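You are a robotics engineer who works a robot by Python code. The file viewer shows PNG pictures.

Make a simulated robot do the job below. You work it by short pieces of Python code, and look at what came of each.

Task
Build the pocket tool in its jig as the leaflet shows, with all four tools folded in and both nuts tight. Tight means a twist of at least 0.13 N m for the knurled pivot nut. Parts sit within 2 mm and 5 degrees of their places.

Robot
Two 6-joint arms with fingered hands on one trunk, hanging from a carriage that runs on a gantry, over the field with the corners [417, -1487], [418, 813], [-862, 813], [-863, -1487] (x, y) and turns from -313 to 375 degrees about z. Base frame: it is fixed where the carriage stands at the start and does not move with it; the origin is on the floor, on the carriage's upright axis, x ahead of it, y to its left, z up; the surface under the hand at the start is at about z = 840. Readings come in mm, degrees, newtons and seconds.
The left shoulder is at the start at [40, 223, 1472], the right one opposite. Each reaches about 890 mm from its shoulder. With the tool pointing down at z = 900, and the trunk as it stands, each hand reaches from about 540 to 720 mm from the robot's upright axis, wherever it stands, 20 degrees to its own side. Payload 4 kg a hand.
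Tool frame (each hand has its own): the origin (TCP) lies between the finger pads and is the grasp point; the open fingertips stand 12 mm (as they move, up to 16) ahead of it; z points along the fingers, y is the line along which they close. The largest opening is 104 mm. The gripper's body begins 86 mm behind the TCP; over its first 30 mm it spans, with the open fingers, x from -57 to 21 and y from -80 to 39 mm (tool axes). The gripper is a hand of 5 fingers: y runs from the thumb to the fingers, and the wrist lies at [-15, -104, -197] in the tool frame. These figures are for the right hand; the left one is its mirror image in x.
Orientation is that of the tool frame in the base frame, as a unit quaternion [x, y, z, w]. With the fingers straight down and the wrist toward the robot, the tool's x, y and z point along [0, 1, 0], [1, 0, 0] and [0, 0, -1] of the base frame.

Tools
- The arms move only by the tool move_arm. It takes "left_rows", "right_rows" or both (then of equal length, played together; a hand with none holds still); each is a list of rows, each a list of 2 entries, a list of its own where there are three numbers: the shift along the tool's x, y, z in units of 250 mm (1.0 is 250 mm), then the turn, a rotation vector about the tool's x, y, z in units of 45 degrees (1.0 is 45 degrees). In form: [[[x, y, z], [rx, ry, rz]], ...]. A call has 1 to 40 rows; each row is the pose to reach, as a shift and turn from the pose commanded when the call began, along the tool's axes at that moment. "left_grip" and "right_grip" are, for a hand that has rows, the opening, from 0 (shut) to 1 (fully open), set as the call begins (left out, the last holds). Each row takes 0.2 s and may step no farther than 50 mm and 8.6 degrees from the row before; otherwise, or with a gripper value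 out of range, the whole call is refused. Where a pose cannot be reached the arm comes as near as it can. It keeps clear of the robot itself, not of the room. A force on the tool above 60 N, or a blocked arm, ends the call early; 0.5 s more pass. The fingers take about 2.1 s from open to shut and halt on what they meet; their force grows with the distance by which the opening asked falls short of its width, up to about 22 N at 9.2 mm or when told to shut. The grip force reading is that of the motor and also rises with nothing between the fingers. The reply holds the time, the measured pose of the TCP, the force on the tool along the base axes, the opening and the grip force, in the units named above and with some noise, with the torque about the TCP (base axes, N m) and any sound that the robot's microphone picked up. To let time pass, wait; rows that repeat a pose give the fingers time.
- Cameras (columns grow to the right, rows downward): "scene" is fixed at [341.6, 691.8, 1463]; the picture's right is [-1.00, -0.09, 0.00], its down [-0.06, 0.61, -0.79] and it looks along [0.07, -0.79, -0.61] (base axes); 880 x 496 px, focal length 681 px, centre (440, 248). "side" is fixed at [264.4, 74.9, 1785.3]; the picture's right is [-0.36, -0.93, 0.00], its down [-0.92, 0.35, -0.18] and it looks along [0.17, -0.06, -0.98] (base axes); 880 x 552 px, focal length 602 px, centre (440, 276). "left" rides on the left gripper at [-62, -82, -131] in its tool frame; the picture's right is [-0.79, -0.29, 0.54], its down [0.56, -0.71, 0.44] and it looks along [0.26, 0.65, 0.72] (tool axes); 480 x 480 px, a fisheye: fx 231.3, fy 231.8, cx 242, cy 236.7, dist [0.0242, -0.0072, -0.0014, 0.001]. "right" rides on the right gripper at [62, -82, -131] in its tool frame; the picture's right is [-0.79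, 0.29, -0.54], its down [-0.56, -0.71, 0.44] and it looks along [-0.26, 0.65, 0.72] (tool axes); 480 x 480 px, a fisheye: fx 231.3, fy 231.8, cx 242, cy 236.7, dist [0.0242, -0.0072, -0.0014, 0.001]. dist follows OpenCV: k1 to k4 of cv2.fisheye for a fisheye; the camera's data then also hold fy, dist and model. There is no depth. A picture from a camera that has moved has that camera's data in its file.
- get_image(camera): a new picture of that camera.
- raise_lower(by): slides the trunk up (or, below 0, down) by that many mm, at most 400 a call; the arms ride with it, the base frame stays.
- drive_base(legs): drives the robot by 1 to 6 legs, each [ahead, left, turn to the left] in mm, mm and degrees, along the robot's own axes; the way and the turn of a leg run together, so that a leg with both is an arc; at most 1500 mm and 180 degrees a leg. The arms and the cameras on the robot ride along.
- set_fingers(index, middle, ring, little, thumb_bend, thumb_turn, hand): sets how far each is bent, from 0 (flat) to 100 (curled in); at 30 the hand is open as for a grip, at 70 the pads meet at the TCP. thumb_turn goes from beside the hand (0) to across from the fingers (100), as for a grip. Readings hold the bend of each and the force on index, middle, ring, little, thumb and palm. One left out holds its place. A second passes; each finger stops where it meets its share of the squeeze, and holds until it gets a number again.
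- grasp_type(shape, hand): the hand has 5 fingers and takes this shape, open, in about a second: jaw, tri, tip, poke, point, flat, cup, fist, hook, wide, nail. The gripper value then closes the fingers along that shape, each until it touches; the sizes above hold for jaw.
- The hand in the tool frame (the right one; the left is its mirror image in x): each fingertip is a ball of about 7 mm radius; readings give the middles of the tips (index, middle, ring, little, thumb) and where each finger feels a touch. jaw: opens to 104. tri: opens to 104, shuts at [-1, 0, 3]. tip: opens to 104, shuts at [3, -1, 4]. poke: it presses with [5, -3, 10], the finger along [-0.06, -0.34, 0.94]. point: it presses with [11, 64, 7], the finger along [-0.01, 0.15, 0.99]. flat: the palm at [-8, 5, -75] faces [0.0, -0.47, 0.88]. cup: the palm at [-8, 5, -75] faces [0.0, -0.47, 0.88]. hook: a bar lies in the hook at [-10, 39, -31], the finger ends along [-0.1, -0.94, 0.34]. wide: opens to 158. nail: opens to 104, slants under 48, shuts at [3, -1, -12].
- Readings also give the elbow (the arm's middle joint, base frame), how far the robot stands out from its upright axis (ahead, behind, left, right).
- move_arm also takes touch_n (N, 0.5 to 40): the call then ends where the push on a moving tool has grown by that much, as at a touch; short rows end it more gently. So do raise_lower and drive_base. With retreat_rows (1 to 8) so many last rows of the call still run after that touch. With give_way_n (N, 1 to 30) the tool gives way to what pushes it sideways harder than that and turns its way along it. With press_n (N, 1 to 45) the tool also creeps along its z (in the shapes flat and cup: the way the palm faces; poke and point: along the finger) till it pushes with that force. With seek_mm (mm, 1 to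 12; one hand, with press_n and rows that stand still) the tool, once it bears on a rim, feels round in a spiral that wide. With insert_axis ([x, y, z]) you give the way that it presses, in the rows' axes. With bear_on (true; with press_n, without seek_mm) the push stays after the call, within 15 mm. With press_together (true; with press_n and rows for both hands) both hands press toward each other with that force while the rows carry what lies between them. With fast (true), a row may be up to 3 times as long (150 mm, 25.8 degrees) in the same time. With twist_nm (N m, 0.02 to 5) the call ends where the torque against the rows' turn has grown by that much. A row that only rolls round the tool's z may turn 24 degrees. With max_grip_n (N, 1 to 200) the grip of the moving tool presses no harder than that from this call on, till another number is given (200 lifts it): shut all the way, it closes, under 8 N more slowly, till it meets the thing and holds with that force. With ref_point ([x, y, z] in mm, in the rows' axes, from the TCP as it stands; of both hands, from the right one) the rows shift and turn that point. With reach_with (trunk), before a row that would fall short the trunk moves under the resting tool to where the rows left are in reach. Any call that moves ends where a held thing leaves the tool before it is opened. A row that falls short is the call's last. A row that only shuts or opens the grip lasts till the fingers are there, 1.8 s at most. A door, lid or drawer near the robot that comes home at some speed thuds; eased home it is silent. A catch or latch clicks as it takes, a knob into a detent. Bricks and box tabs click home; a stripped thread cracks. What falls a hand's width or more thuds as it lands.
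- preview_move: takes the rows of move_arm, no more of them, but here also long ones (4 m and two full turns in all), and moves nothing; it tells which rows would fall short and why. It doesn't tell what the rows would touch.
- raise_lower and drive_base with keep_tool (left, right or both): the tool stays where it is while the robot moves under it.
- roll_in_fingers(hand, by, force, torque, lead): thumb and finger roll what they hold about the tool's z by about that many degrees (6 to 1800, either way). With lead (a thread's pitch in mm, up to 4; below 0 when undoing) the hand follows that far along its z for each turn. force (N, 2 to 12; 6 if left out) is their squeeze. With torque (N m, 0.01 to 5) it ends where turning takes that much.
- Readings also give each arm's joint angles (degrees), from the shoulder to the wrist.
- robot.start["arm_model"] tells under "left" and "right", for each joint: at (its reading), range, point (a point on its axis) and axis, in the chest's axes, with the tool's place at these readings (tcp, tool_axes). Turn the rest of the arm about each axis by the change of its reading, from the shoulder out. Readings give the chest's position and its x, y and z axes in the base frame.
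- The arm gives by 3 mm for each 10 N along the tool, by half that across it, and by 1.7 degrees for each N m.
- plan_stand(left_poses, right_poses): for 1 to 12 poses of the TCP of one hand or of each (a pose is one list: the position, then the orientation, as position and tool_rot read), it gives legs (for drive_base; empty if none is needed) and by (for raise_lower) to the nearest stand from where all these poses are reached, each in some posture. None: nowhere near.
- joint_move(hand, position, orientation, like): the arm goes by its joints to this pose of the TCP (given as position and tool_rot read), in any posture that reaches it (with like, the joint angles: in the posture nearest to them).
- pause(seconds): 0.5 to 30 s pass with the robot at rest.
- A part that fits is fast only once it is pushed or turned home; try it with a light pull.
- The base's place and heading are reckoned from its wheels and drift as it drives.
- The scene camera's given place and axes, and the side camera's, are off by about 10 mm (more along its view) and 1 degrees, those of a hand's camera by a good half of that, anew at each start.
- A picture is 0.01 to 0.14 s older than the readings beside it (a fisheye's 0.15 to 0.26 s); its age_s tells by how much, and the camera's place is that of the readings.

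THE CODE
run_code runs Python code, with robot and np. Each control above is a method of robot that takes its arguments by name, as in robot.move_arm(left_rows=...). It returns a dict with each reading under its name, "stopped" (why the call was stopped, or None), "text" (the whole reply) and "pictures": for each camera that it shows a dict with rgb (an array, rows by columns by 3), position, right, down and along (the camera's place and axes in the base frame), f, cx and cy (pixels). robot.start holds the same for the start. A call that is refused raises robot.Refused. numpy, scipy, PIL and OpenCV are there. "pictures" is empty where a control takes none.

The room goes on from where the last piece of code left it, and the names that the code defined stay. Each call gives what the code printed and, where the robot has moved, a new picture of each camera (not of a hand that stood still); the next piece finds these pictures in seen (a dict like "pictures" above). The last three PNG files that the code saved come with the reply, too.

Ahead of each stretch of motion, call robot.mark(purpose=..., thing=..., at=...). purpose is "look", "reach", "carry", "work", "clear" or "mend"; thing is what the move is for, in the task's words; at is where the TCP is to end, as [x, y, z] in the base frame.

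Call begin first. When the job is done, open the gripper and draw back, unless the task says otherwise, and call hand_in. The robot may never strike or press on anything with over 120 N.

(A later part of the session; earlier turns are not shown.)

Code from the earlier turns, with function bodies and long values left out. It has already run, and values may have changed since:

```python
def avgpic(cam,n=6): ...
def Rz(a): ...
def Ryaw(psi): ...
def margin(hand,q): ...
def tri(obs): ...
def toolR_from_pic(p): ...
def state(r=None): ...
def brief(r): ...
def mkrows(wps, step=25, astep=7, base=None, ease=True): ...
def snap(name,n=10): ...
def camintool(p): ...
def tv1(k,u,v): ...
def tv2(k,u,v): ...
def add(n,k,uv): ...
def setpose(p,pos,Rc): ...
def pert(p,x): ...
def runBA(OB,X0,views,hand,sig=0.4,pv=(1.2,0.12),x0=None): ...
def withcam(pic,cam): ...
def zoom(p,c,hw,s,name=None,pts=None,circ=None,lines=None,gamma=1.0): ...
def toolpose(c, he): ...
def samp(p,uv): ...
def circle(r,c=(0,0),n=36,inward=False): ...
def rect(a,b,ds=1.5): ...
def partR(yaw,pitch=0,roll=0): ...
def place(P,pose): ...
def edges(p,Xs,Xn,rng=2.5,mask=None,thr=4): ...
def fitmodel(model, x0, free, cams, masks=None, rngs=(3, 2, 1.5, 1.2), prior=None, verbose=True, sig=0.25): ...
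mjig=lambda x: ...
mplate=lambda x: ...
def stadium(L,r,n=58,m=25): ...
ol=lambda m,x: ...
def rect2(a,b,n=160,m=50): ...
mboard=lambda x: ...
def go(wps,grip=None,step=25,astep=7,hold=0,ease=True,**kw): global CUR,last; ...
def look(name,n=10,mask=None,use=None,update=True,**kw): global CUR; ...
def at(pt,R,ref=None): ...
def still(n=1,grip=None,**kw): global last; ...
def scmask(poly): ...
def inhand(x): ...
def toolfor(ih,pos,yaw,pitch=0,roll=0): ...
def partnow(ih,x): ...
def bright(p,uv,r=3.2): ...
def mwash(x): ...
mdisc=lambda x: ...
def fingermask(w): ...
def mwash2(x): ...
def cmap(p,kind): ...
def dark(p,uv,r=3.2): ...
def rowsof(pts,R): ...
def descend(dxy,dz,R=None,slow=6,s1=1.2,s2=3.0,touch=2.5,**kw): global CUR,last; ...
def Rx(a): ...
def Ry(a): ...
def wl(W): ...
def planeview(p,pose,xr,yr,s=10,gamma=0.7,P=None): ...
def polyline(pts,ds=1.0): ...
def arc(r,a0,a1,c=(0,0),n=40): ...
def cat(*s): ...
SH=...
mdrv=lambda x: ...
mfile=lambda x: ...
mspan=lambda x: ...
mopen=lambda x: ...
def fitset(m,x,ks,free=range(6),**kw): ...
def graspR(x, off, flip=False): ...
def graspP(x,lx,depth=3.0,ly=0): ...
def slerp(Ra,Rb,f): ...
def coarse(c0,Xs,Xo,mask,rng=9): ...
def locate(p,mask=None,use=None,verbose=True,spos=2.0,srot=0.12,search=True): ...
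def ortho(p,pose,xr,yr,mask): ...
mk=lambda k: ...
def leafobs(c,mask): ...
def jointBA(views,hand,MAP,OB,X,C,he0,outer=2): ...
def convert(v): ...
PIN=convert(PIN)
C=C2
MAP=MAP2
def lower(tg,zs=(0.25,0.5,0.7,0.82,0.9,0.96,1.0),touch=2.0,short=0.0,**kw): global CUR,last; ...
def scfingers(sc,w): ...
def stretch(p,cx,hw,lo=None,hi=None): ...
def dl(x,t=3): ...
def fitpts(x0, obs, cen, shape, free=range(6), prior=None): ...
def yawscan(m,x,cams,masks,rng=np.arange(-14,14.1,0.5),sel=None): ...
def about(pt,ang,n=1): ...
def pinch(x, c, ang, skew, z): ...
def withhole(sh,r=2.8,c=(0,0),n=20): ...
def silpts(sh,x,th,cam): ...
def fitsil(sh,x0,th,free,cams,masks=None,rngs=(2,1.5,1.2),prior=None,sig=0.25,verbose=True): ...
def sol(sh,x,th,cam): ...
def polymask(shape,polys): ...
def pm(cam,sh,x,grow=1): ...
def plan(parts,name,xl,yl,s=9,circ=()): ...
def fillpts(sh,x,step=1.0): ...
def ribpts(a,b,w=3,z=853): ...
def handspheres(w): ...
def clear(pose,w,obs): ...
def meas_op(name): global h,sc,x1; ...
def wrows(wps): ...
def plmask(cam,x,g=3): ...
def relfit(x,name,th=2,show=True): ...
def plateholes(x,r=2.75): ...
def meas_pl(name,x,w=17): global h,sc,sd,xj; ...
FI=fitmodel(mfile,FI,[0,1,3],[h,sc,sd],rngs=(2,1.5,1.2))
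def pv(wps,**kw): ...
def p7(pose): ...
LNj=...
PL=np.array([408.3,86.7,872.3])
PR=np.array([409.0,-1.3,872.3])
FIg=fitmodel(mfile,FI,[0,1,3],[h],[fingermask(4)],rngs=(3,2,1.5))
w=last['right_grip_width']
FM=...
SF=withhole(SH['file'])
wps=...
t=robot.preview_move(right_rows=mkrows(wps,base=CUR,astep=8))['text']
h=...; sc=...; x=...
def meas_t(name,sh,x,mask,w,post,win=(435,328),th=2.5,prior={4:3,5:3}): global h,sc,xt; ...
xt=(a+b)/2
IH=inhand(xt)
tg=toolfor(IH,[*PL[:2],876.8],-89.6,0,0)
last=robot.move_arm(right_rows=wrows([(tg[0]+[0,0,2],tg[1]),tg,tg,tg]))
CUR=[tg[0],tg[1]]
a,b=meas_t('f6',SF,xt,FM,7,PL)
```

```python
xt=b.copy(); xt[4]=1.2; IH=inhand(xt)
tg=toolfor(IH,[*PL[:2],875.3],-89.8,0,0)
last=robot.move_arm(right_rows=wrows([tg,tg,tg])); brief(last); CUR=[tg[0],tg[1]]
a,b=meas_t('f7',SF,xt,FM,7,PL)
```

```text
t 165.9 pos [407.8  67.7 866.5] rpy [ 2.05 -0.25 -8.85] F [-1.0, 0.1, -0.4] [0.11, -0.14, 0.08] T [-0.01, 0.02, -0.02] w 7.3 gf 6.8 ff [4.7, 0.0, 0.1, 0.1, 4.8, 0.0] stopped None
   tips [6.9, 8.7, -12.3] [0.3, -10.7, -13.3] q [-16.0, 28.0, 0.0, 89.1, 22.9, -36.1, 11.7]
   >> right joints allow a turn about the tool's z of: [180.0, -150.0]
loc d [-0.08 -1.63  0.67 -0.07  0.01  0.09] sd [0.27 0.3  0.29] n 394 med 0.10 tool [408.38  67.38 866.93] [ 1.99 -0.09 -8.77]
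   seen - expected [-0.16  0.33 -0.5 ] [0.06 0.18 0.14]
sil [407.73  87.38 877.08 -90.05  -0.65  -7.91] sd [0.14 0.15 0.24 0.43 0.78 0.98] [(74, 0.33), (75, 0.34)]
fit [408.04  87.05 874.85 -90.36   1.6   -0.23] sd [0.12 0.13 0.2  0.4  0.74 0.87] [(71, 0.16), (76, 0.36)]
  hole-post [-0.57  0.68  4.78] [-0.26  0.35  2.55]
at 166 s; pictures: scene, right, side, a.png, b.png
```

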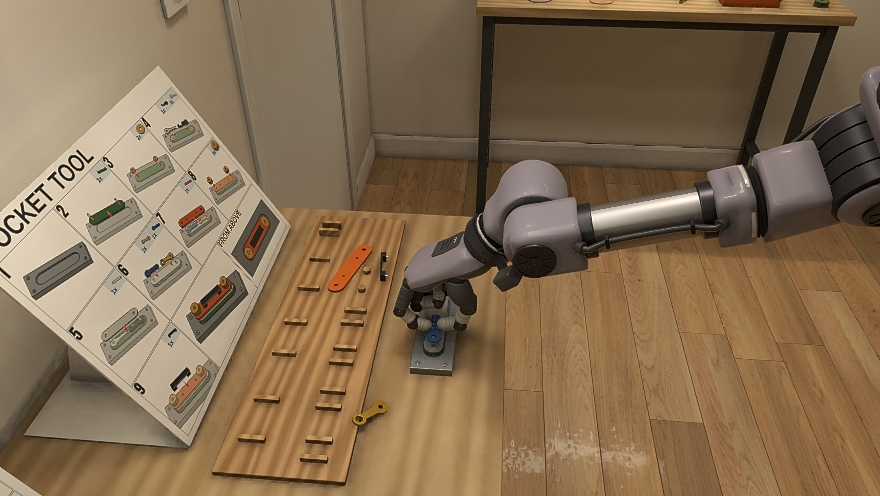

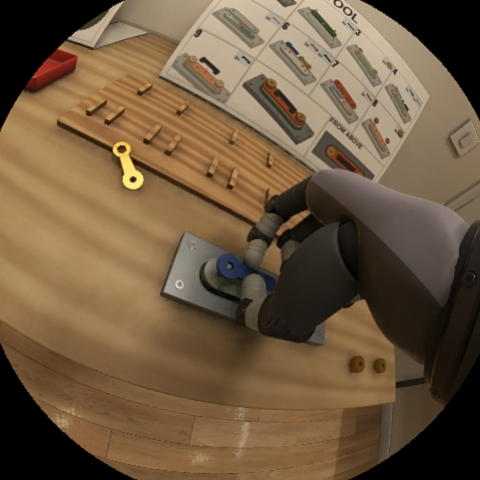

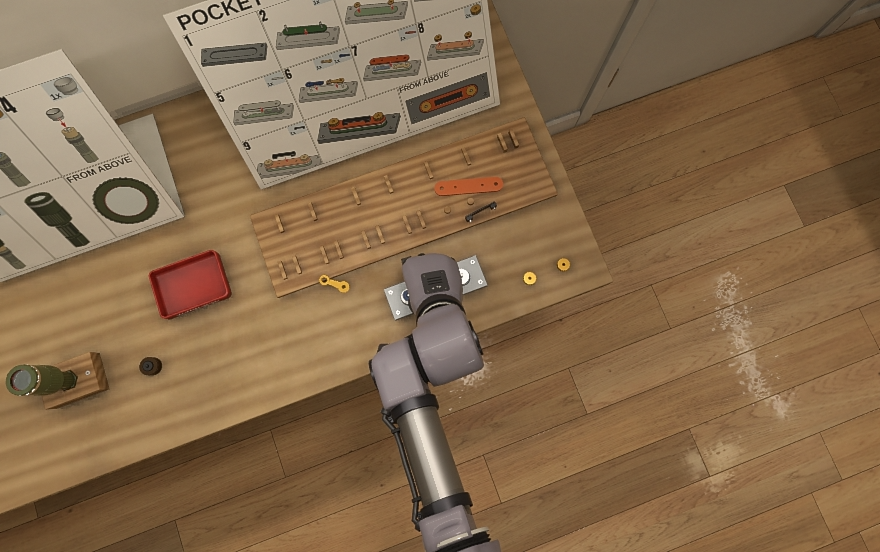

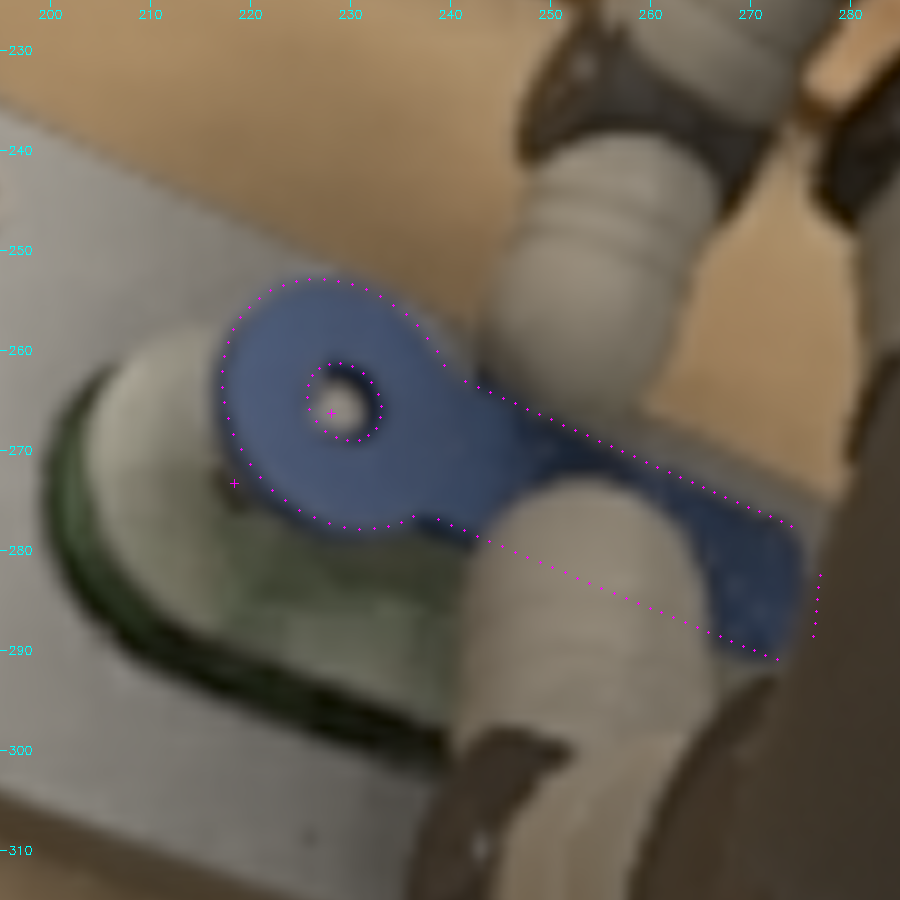

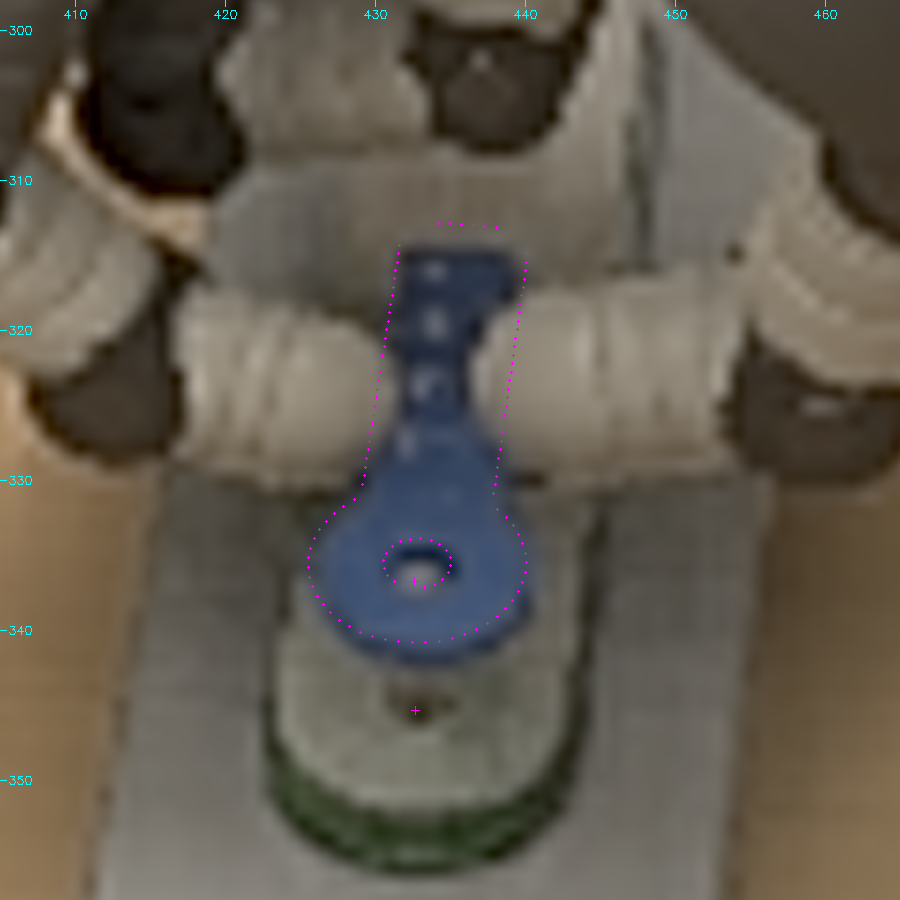

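```python
xt=b.copy(); xt[4]=-1.5; IH=inhand(xt)
wps=[toolfor(IH,[xt[0]+0.1,xt[1]-0.2,xt[2]-z],-90.0,p,0) for z,p in [(0.8,-1),(1.8,-0.5),(3,0),(4.2,0),(5.5,0),(7,0),(7,0),(7,0)]]
last=robot.move_arm(right_rows=wrows(wps),touch_n=3.5); brief(last); CUR=list(wps[-1])
a,b=meas_t('f8',SF,xt,FM,7,PL)
```

```text
t 167.6 pos [408.5  68.8 859.3] rpy [ 0.93 -0.5  -8.76] F [0.2, 0.4, 0.4] [-0.15, -0.14, -0.19] T [0.0, 0.0, 0.0] w 7.3 gf 7.4 ff [4.7, 0.1, 0.0, 0.0, 4.6, 0.1] stopped None
   tips [6.9, 8.7, -12.3] [0.3, -10.7, -13.3] q [-15.4, 26.7, 0.0, 87.7, 20.7, -35.3, 11.3]
   >> right joints allow a turn about the tool's z of: [180.0, -130.0]
loc d [-1.12  0.9   0.01 -0.01  0.04  0.07] sd [0.27 0.29 0.27] n 414 med 0.17 tool [408.7   67.24 859.45] [ 0.87 -0.41 -8.74]
   seen - expected [ 0.06  0.26 -0.99] [ 0.34  0.07 -0.33]
sil [408.45  86.81 867.04 -89.05  -0.46   1.31] sd [0.12 0.13 0.21 0.38 0.63 1.05] [(67, 0.17), (77, 0.33)]
fit [408.48  86.76 867.11 -88.81  -0.78   0.76] sd [0.12 0.14 0.2  0.33 0.57 0.78] [(69, 0.17), (74, 0.2)]
  hole-post [ 0.15  0.11 -5.26] [ 0.18  0.06 -5.19]
at 168 s; pictures: scene, right, side, a.png, b.png
```

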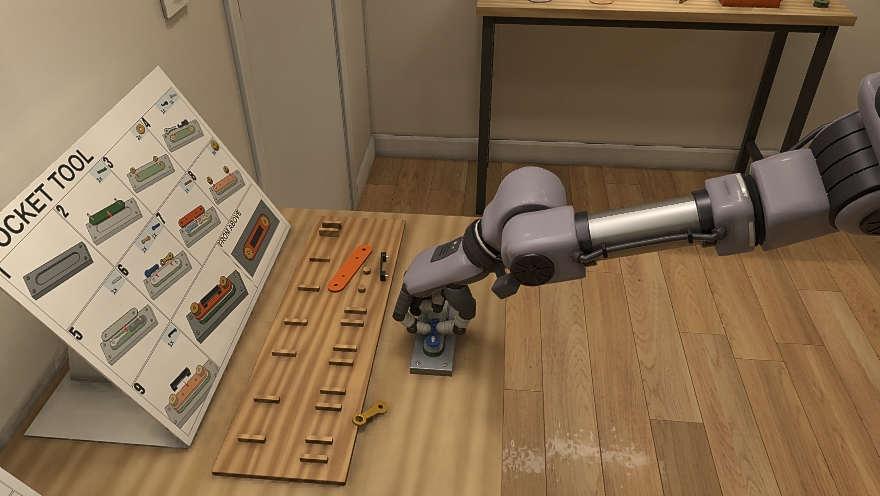

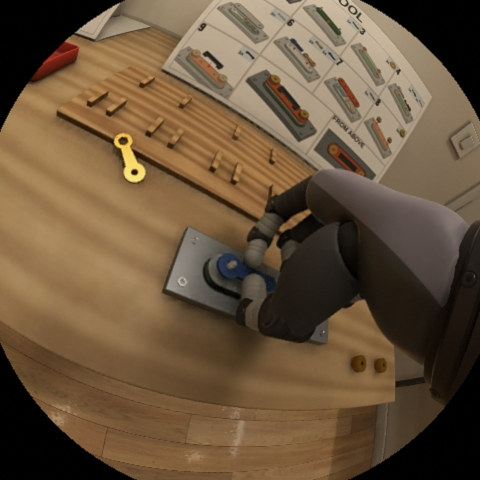

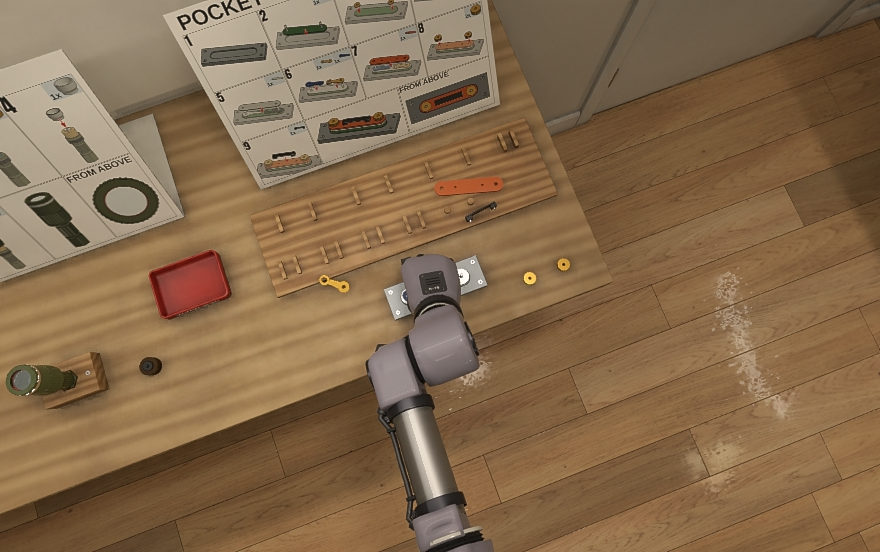

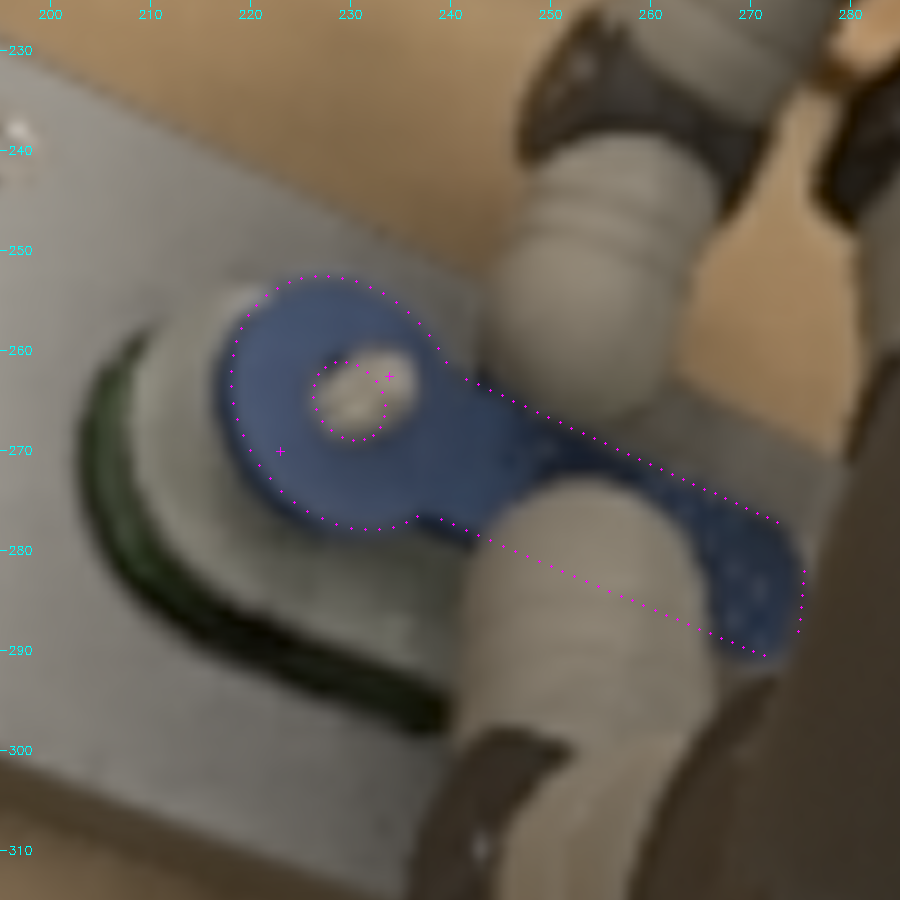

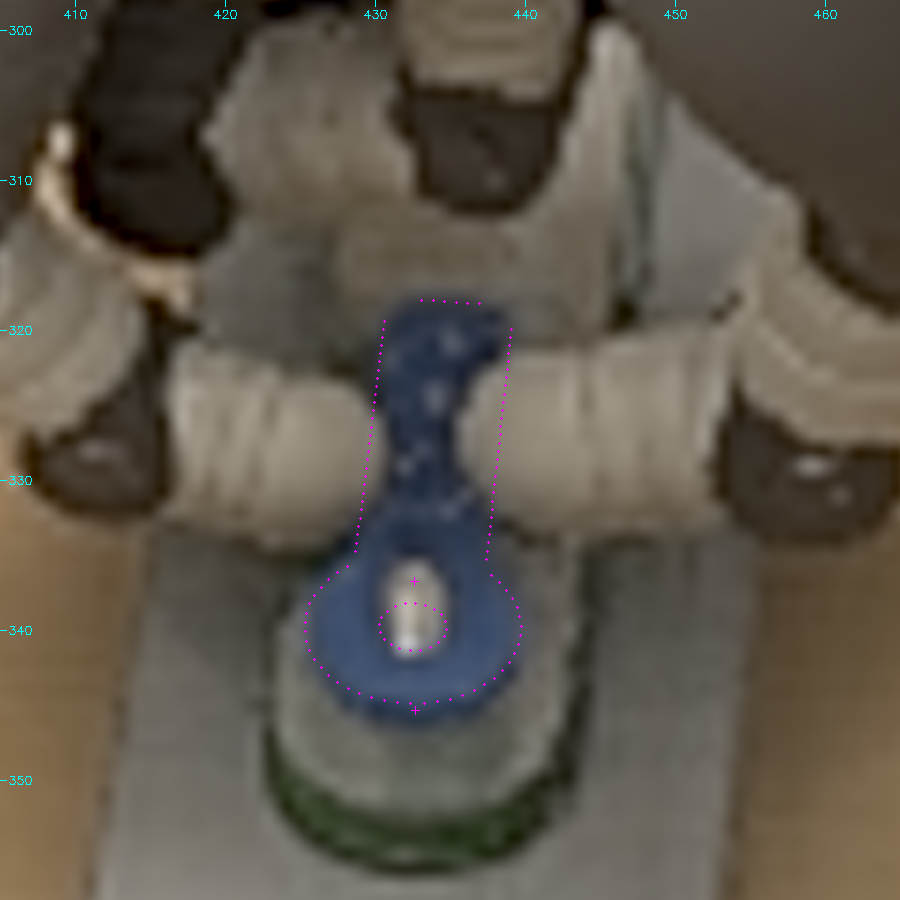

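```python
xt=b.copy(); IH=inhand(xt); print(CUR[0]+CUR[1]@PIN)
wps=[toolfor(IH,[xt[0],xt[1],xt[2]-z],-89.4,-0.3,0.5) for z in (1.5,3.2,4.6,5.6,6.3,6.6,6.6,6.6)]
last=robot.move_arm(right_rows=wrows(wps),touch_n=3); brief(last); CUR=list(wps[-1])
a,b=meas_t('f9',SF,xt,FM,7,PL); print(CUR[0]+CUR[1]@PIN)
```

```text
[407.32  72.84 863.43]
t 169.5 pos [408.5  66.4 855.7] rpy [ 0.3  -0.71 -9.25] F [0.4, -0.3, 3.0]  T [-0.03, 0.09, 0.02] w 0.0 gf 4.4 ff [0.1, 0.0, 0.0, 0.0, 0.0, 0.0] stopped stopped in row 7 (right hand): the held thing left the tool; the commanded pose is now the measured one
   tips [5.7, 3.2, -12.4] [-0.2, -7.4, -12.6] q [-15.0, 26.0, 0.0, 86.5, 19.4, -34.6, 11.7]
   >> right joints allow a turn about the tool's z of: [180.0, -120.0]
   >> stopped in row 7 (right hand): the held thing left the tool; the commanded pose is now the measured one
loc d [-0.27  1.   -0.91 -0.06  0.09  0.03] sd [0.26 0.27 0.26] n 394 med 0.18 tool [408.11  66.01 854.02] [ 0.34 -0.49 -9.27]
   seen - expected [-0.36 -1.16  1.  ] [-0.05 -0.24  0.06]
sil [407.59  85.95 862.78 -89.63  -4.22  -0.84] sd [0.13 0.16 0.24 0.45 0.54 0.99] [(56, 0.26), (77, 0.32)]
fit [407.67  86.11 862.22 -86.03  -0.61   0.92] sd [0.13 0.19 0.24 0.4  0.8  1.22] [(56, 0.73), (71, 0.22)]
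  hole-post [-0.71 -0.75 -9.52] [ -0.63  -0.59 -10.08]
[406.78  71.66 857.94]
at 173 s; pictures: scene, right, side, a.png, b.png
```

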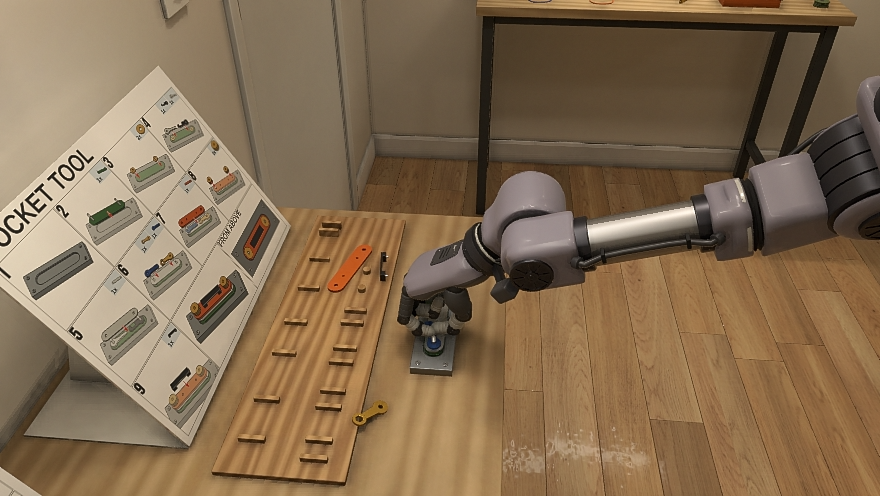

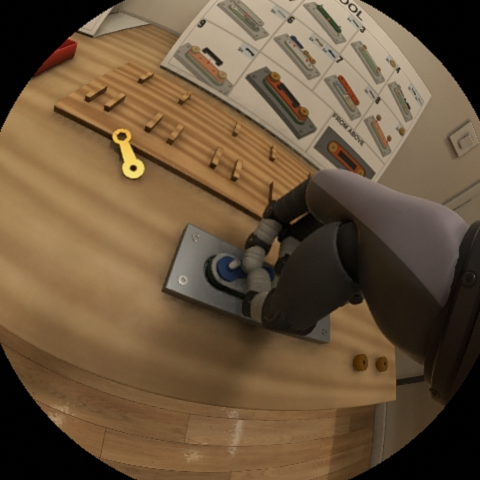

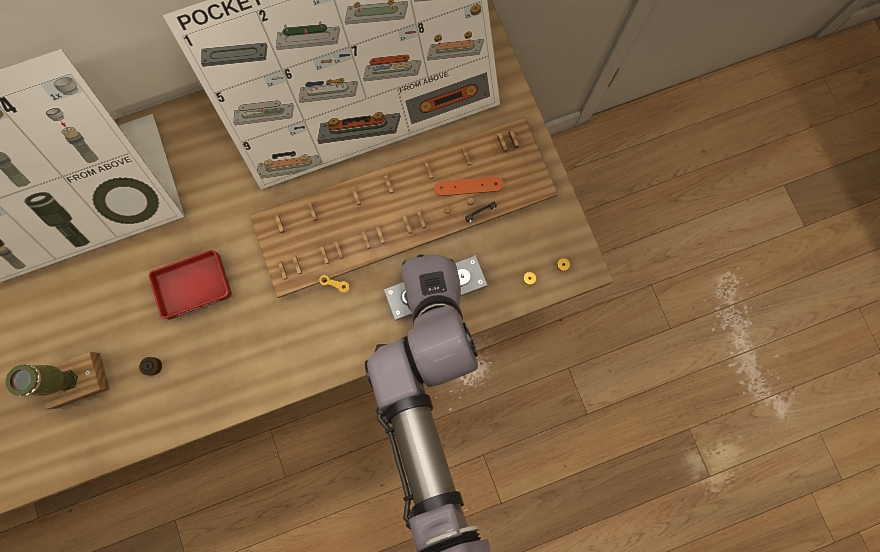

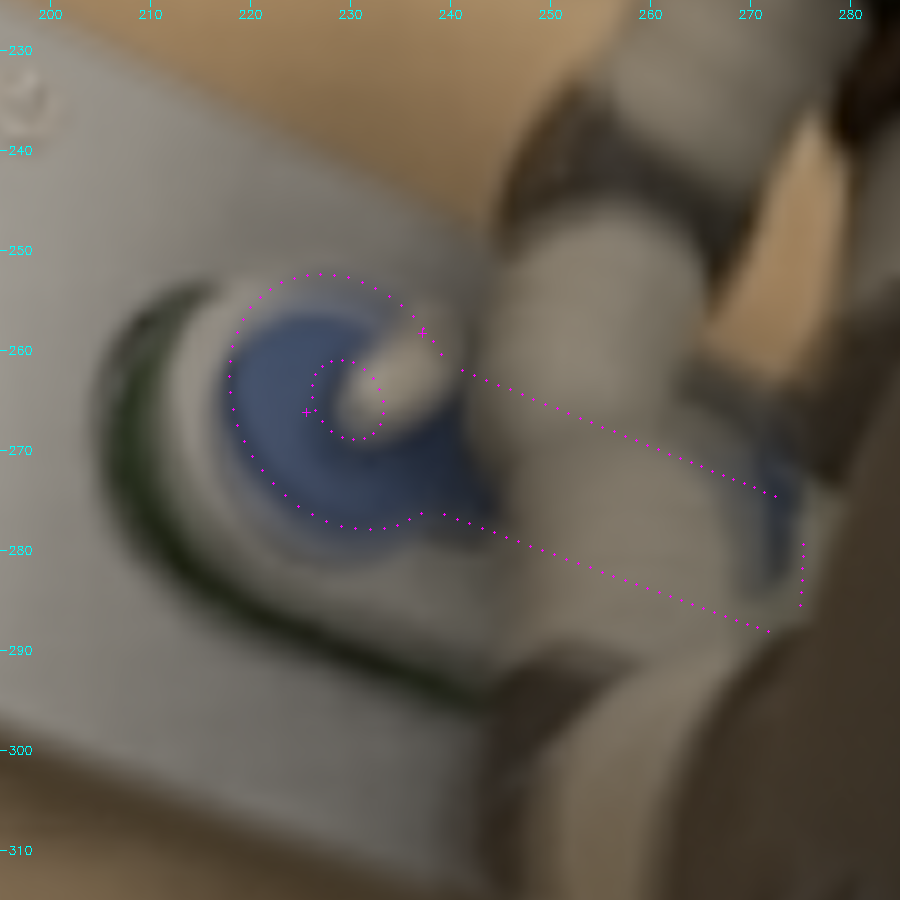

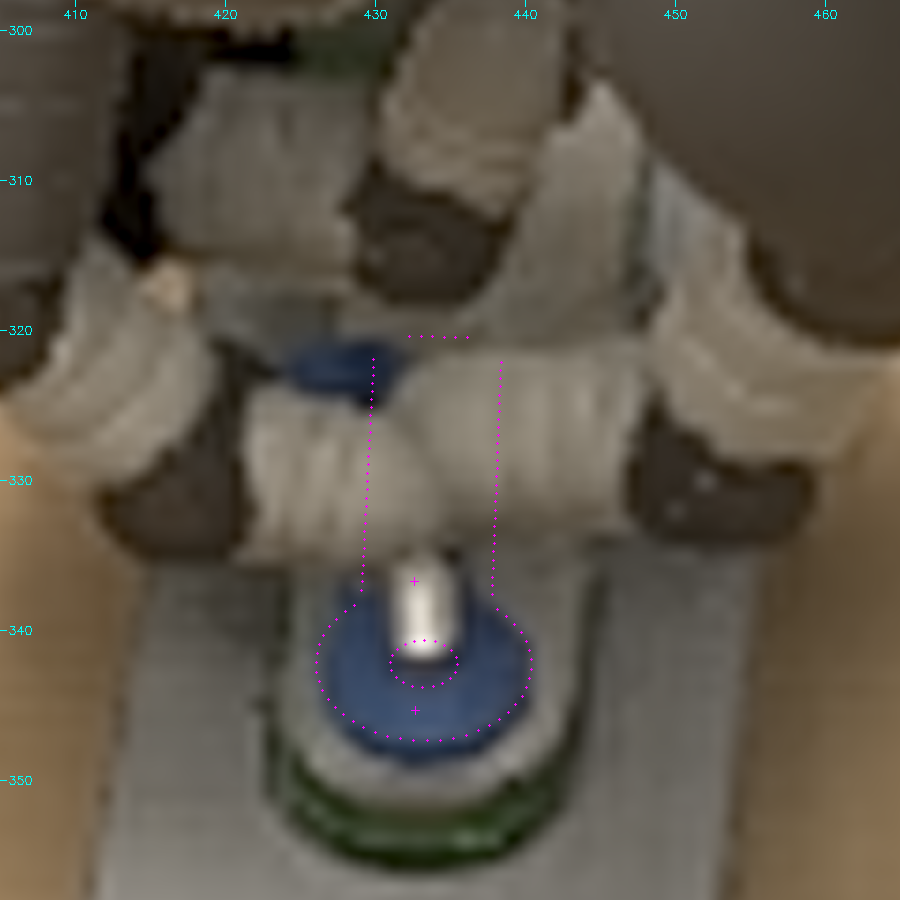

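```python
r=robot.pause(seconds=0.5); brief(r); print(r.get('right_touch'))
h=look('f10',8,FM|fingermask(0)); sc=withcam(avgpic('scene',12),C['scene']); sd=withcam(avgpic('side',12),C['side'])
print(CUR[0]+CUR[1]@PIN)
zoom(h,(240,270),(45,45),10,'a.png',gamma=0.7,lines=[ol(mplate,LNj)],pts=[PL])
zoom(sc,(435,328),(30,32),14,'b.png',gamma=0.7,lines=[ol(mplate,LNj)],pts=[PL])
zoom(sd,(435,285),(50,35),9,'c.png',gamma=0.8,lines=[ol(mplate,LNj)],pts=[PL,PR])
```

```text
t 173.0 pos [408.3  66.3 855.5] rpy [ 0.3  -0.71 -9.25] F [-1.3, 1.0, 4.5] [0.02, 0.3, 3.01] T [-0.01, -0.02, 0.0] w 0.0 gf 7.0 ff [0.0, 0.1, 0.1, 0.0, 0.9, 0.0] stopped None
   tips [6.1, 3.4, -11.5] [-1.8, -3.6, -13.0] q [-15.0, 26.0, 0.0, 86.5, 19.4, -34.6, 11.7]
[None, None, None, None, [1.9, -0.3, -8.1]]
loc d [-0.49 -0.34  0.16  0.    0.02  0.04] sd [0.26 0.29 0.27] n 415 med 0.15 tool [408.47  66.15 854.63] [ 0.33 -0.5  -9.21]
   seen - expected [0.36 0.13 0.61] [-0.01 -0.01  0.06]
[407.13  71.8  858.55]
at 178 s; pictures: scene, side, a.png, b.png, c.png
```

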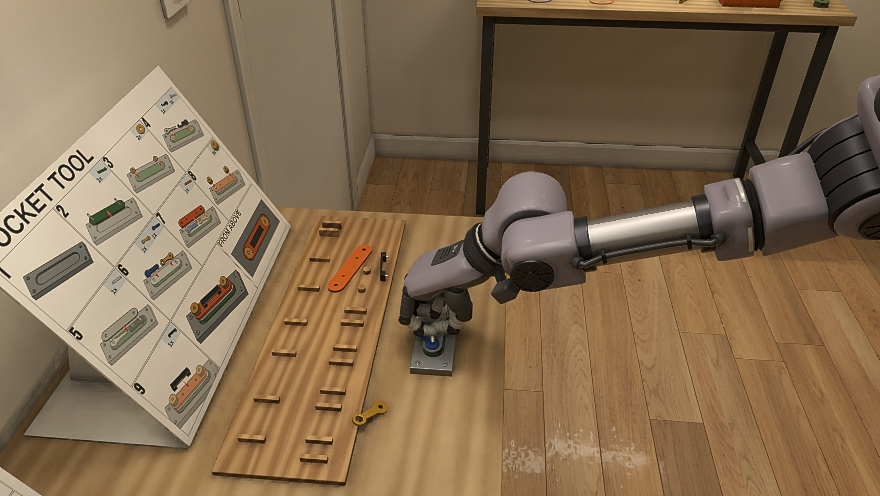

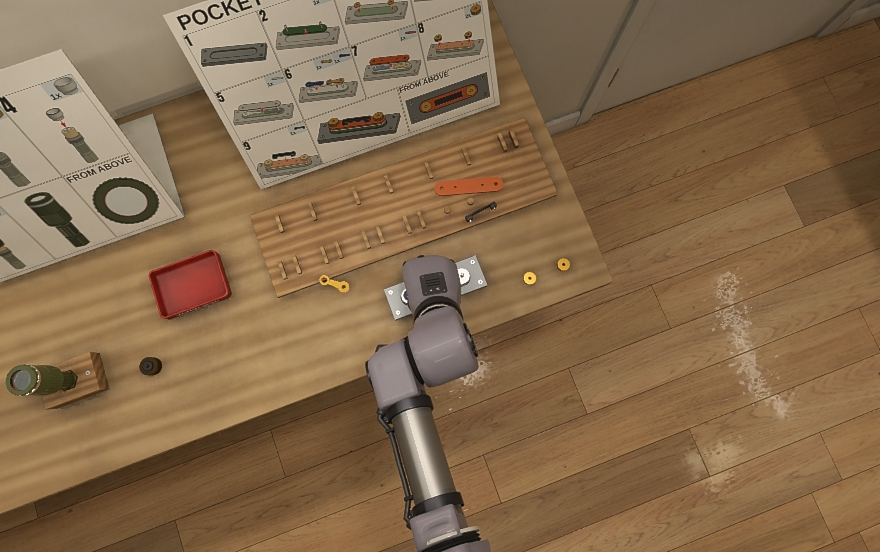

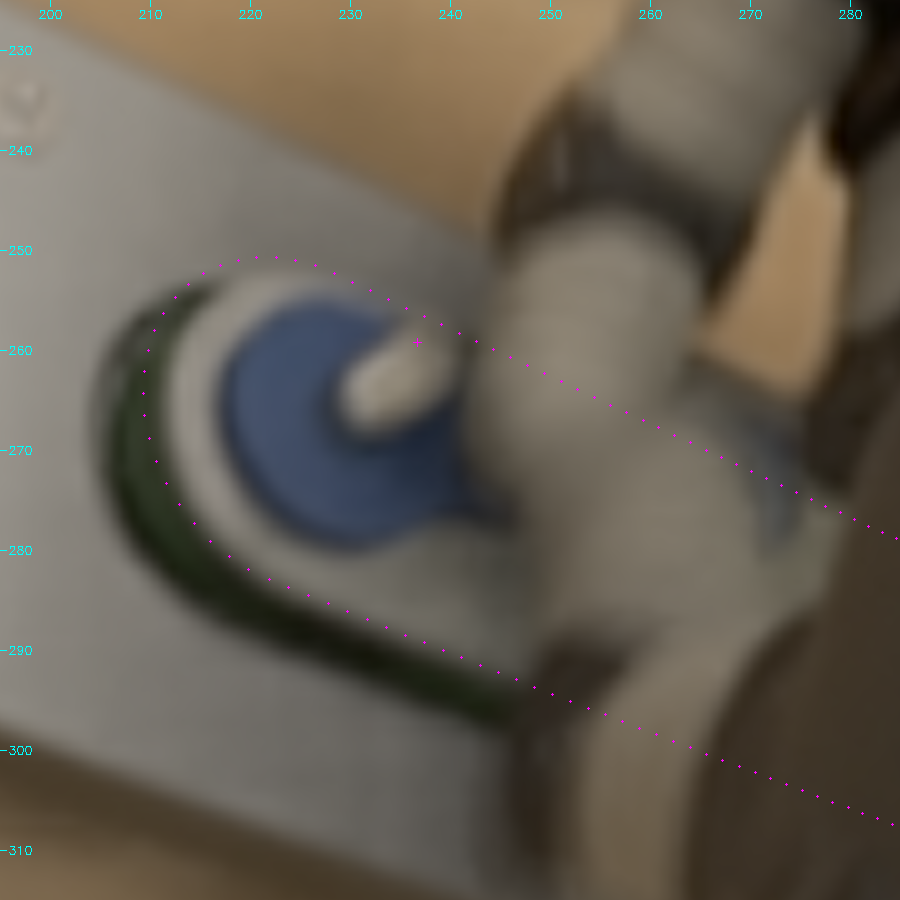

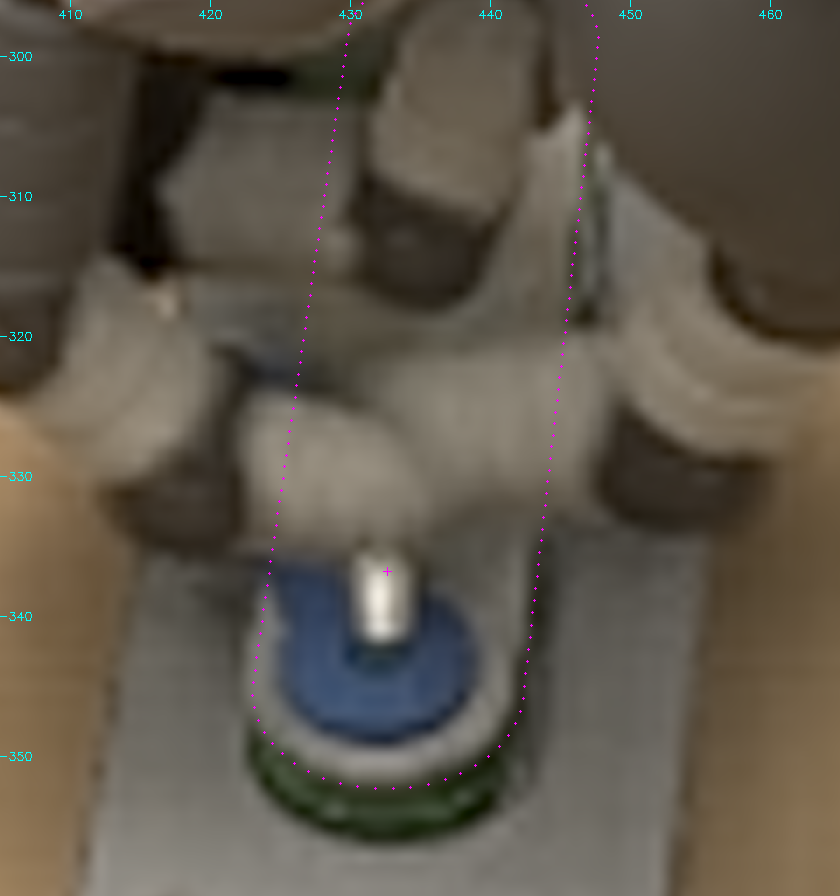

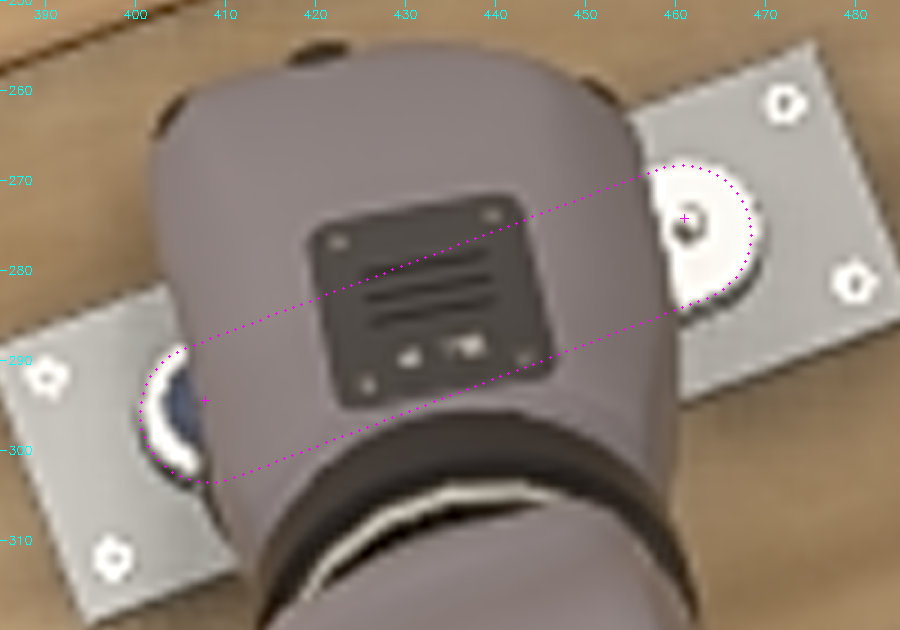

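```python
robot.mark(purpose='mend',thing='file (swung out; fold it in)',at=(CUR[0]+[0,-10,0]).tolist())
R=CUR[1].copy(); p0=CUR[0].copy()
last=robot.move_arm(right_rows=rowsof([p0+[0,0,5]],R)); brief(last); CUR=[p0+[0,0,5],R]
pts=[p0+[2,-3,8],p0+[4,-8,10],p0+[4,-8,10],p0+[4,-8,10]]
last=robot.move_arm(right_rows=rowsof(pts,R),right_grip=30/104); brief(last); CUR=[pts[-1],R]
h=look('f11',10,fingermask(30)); sc=withcam(avgpic('scene',12),C['scene']); sd=withcam(avgpic('side',12),C['side'])
print(CUR[0]+CUR[1]@PIN)
zoom(h,(235,265),(55,50),8,'a.png',gamma=0.7,lines=[ol(mplate,LNj)],pts=[PL])
zoom(sc,(435,328),(34,32),14,'b.png',gamma=0.7,lines=[ol(mplate,LNj)],pts=[PL])
```

```text
t 178.3 pos [406.9  67.7 859.5] rpy [ 0.3  -0.71 -9.25] F [-0.2, 0.1, 0.1]  T [-0.02, -0.03, -0.02] w 0.0 gf 7.6 ff [0.0, 0.0, 0.1, 0.0, 0.1, 0.0] stopped None
   tips [6.1, 2.4, -11.9] [0.0, -3.8, -13.0] q [-15.5, 26.4, 0.0, 87.5, 19.2, -35.1, 12.4]
   >> right joints allow a turn about the tool's z of: [170.0, -150.0]
t 179.4 pos [411.6  59.5 862.7] rpy [ 0.38 -0.62 -9.25] F [1.0, 0.4, 0.0] [0.44, -0.25, -0.28] T [-0.03, 0.02, 0.04] w 29.6 gf 0.0 ff [0.0, 0.0, 0.0, 0.0, 0.0, 0.0] stopped None
   tips [7.4, 21.3, -11.9] [1.4, -23.3, -12.8] q [-14.8, 27.5, 0.0, 87.1, 20.7, -35.4, 11.9]
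   >> right joints allow a turn about the tool's z of: [180.0, -120.0]
loc d [-0.46  0.08 -0.2  -0.02  0.02  0.09] sd [0.26 0.29 0.27] n 438 med 0.15 tool [412.87  58.98 862.86] [ 0.29 -0.56 -9.27]
   seen - expected [ 0.4   0.83 -1.77] [-0.06 -0.05 -0.05]
[411.53  64.64 866.77]
at 179 s; pictures: scene, right, side, a.png, b.png
```

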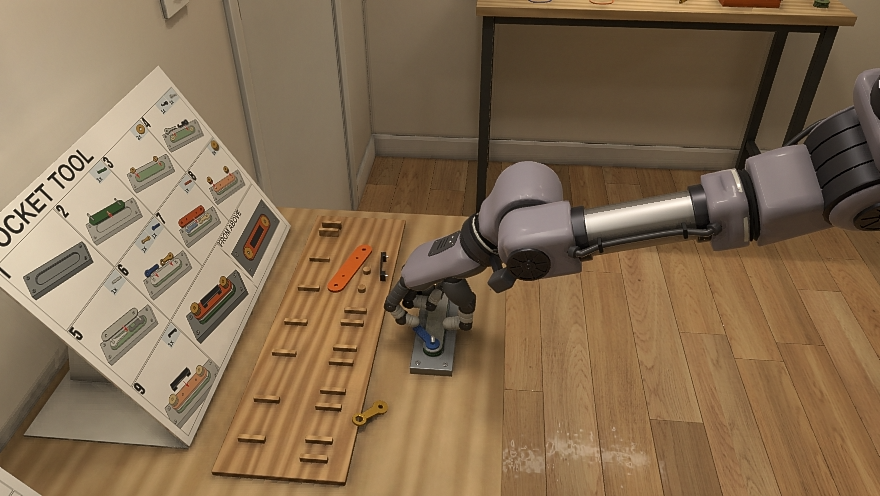

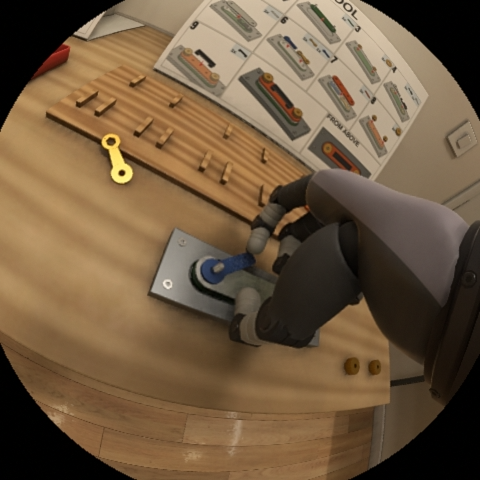

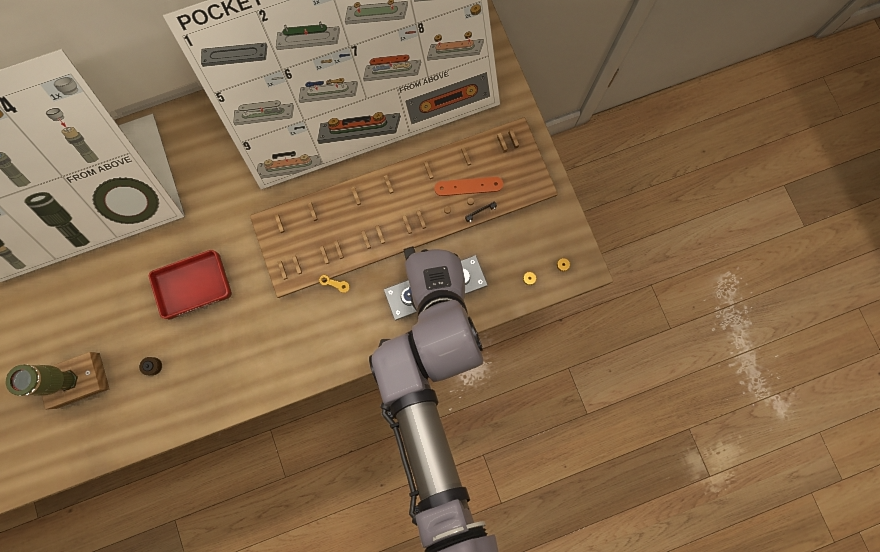

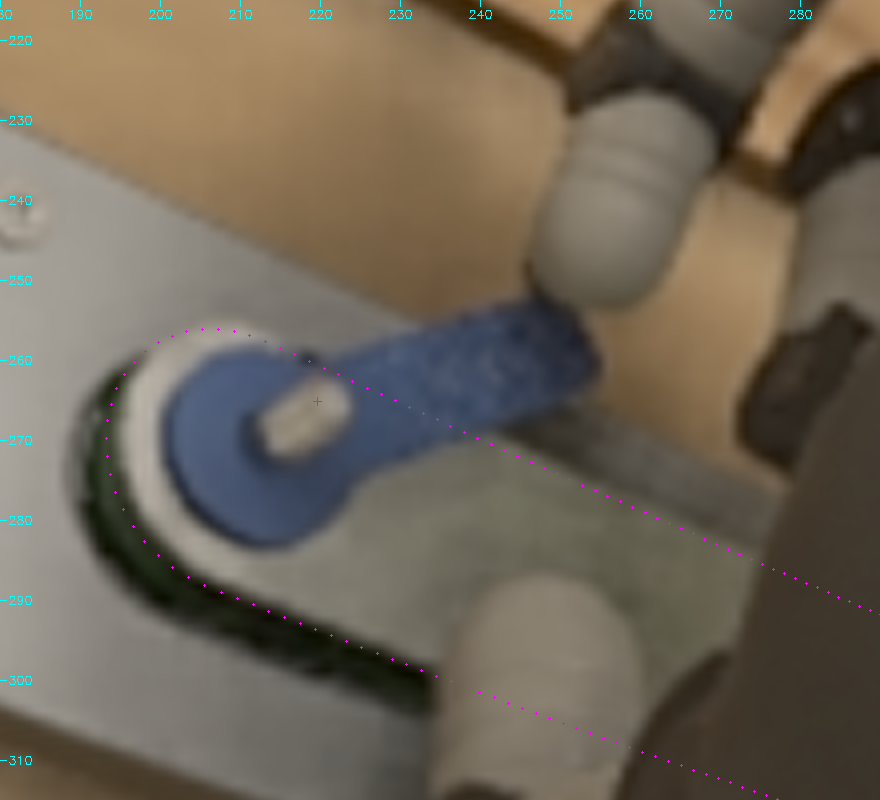

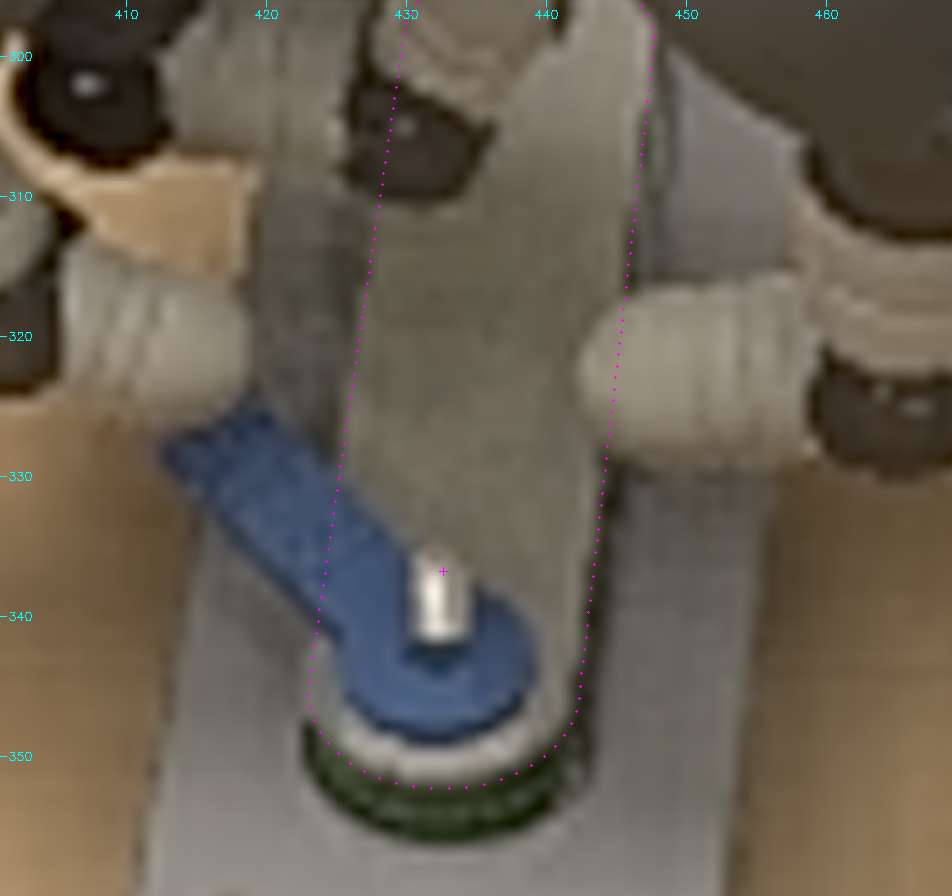

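```python
sm=scfingers(sc,30)
Fj=fitmodel(mfile,np.array([408.8,85.8,860.4,-50,0,0]),[0,1,2,3],[h,sc],[fingermask(30),sm],rngs=(3,2,1.5,1.2))
NP=np.array([7.3,17.3,-3.91]); post=Fj[:2].copy()
def sweep(th,psi,z,r=27,off=5.5):
    t=np.radians(th); c=post+r*np.array([np.cos(t),np.sin(t)])+off*np.array([-np.sin(t),np.cos(t)])
    return at([c[0],c[1],z],Ryaw(psi),ref=NP)
t0=Fj[3]
robot.mark(purpose='mend',thing='file (fold it in)',at=sweep(-89.5,-12,858.3)[0].tolist())
wps=[sweep(t0+9,15,866),sweep(t0+9,17,861),sweep(t0+9,17,858.6)]
go(wps,step=8,astep=8,hold=2)
h=look('f12',8,fingermask(30)); print(CUR[0]+CUR[1]@NP, wps[-1][0]+wps[-1][1]@NP)
zoom(h,(235,265),(55,50),8,'a.png',gamma=0.7,lines=[ol(mfile,Fj)],pts=[CUR[0]+CUR[1]@NP])
```

```text
fit [409.16  85.53 860.85 -49.32   0.     0.  ] sd [0.1  0.1  0.13 0.2 ] [(99, 0.2), (93, 0.18)]
t 180.9 pos [419.2  61.8 853.4] rpy [ 0.04 -0.25 16.83] F [0.2, -0.1, 0.9] [0.24, 0.38, -0.06] T [0.0, 0.0, -0.04] w 29.7 gf 0.1 ff [0.1, 0.1, 0.0, 0.0, 0.1, 0.0] stopped None
   tips [7.4, 21.3, -11.9] [1.4, -23.3, -12.8] q [-10.2, 33.4, 0.0, 82.4, 54.6, -40.1, -33.3]
   >> right joints allow a turn about the tool's z of: [190.0, -80.0]
loc d [ 0.38  1.1   1.1  -0.07 -0.06  0.03] sd [0.27 0.21 0.14] n 503 med 0.14 tool [418.61  59.96 854.16] [-0.1  -0.27 16.86]
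   seen - expected [-0.28 -0.26 -0.53] [-0.02 -0.29 -0.14]
[433.03  71.97 858.14] [433.3   72.26 858.6 ]
at 181 s; pictures: scene, right, side, a.png
```

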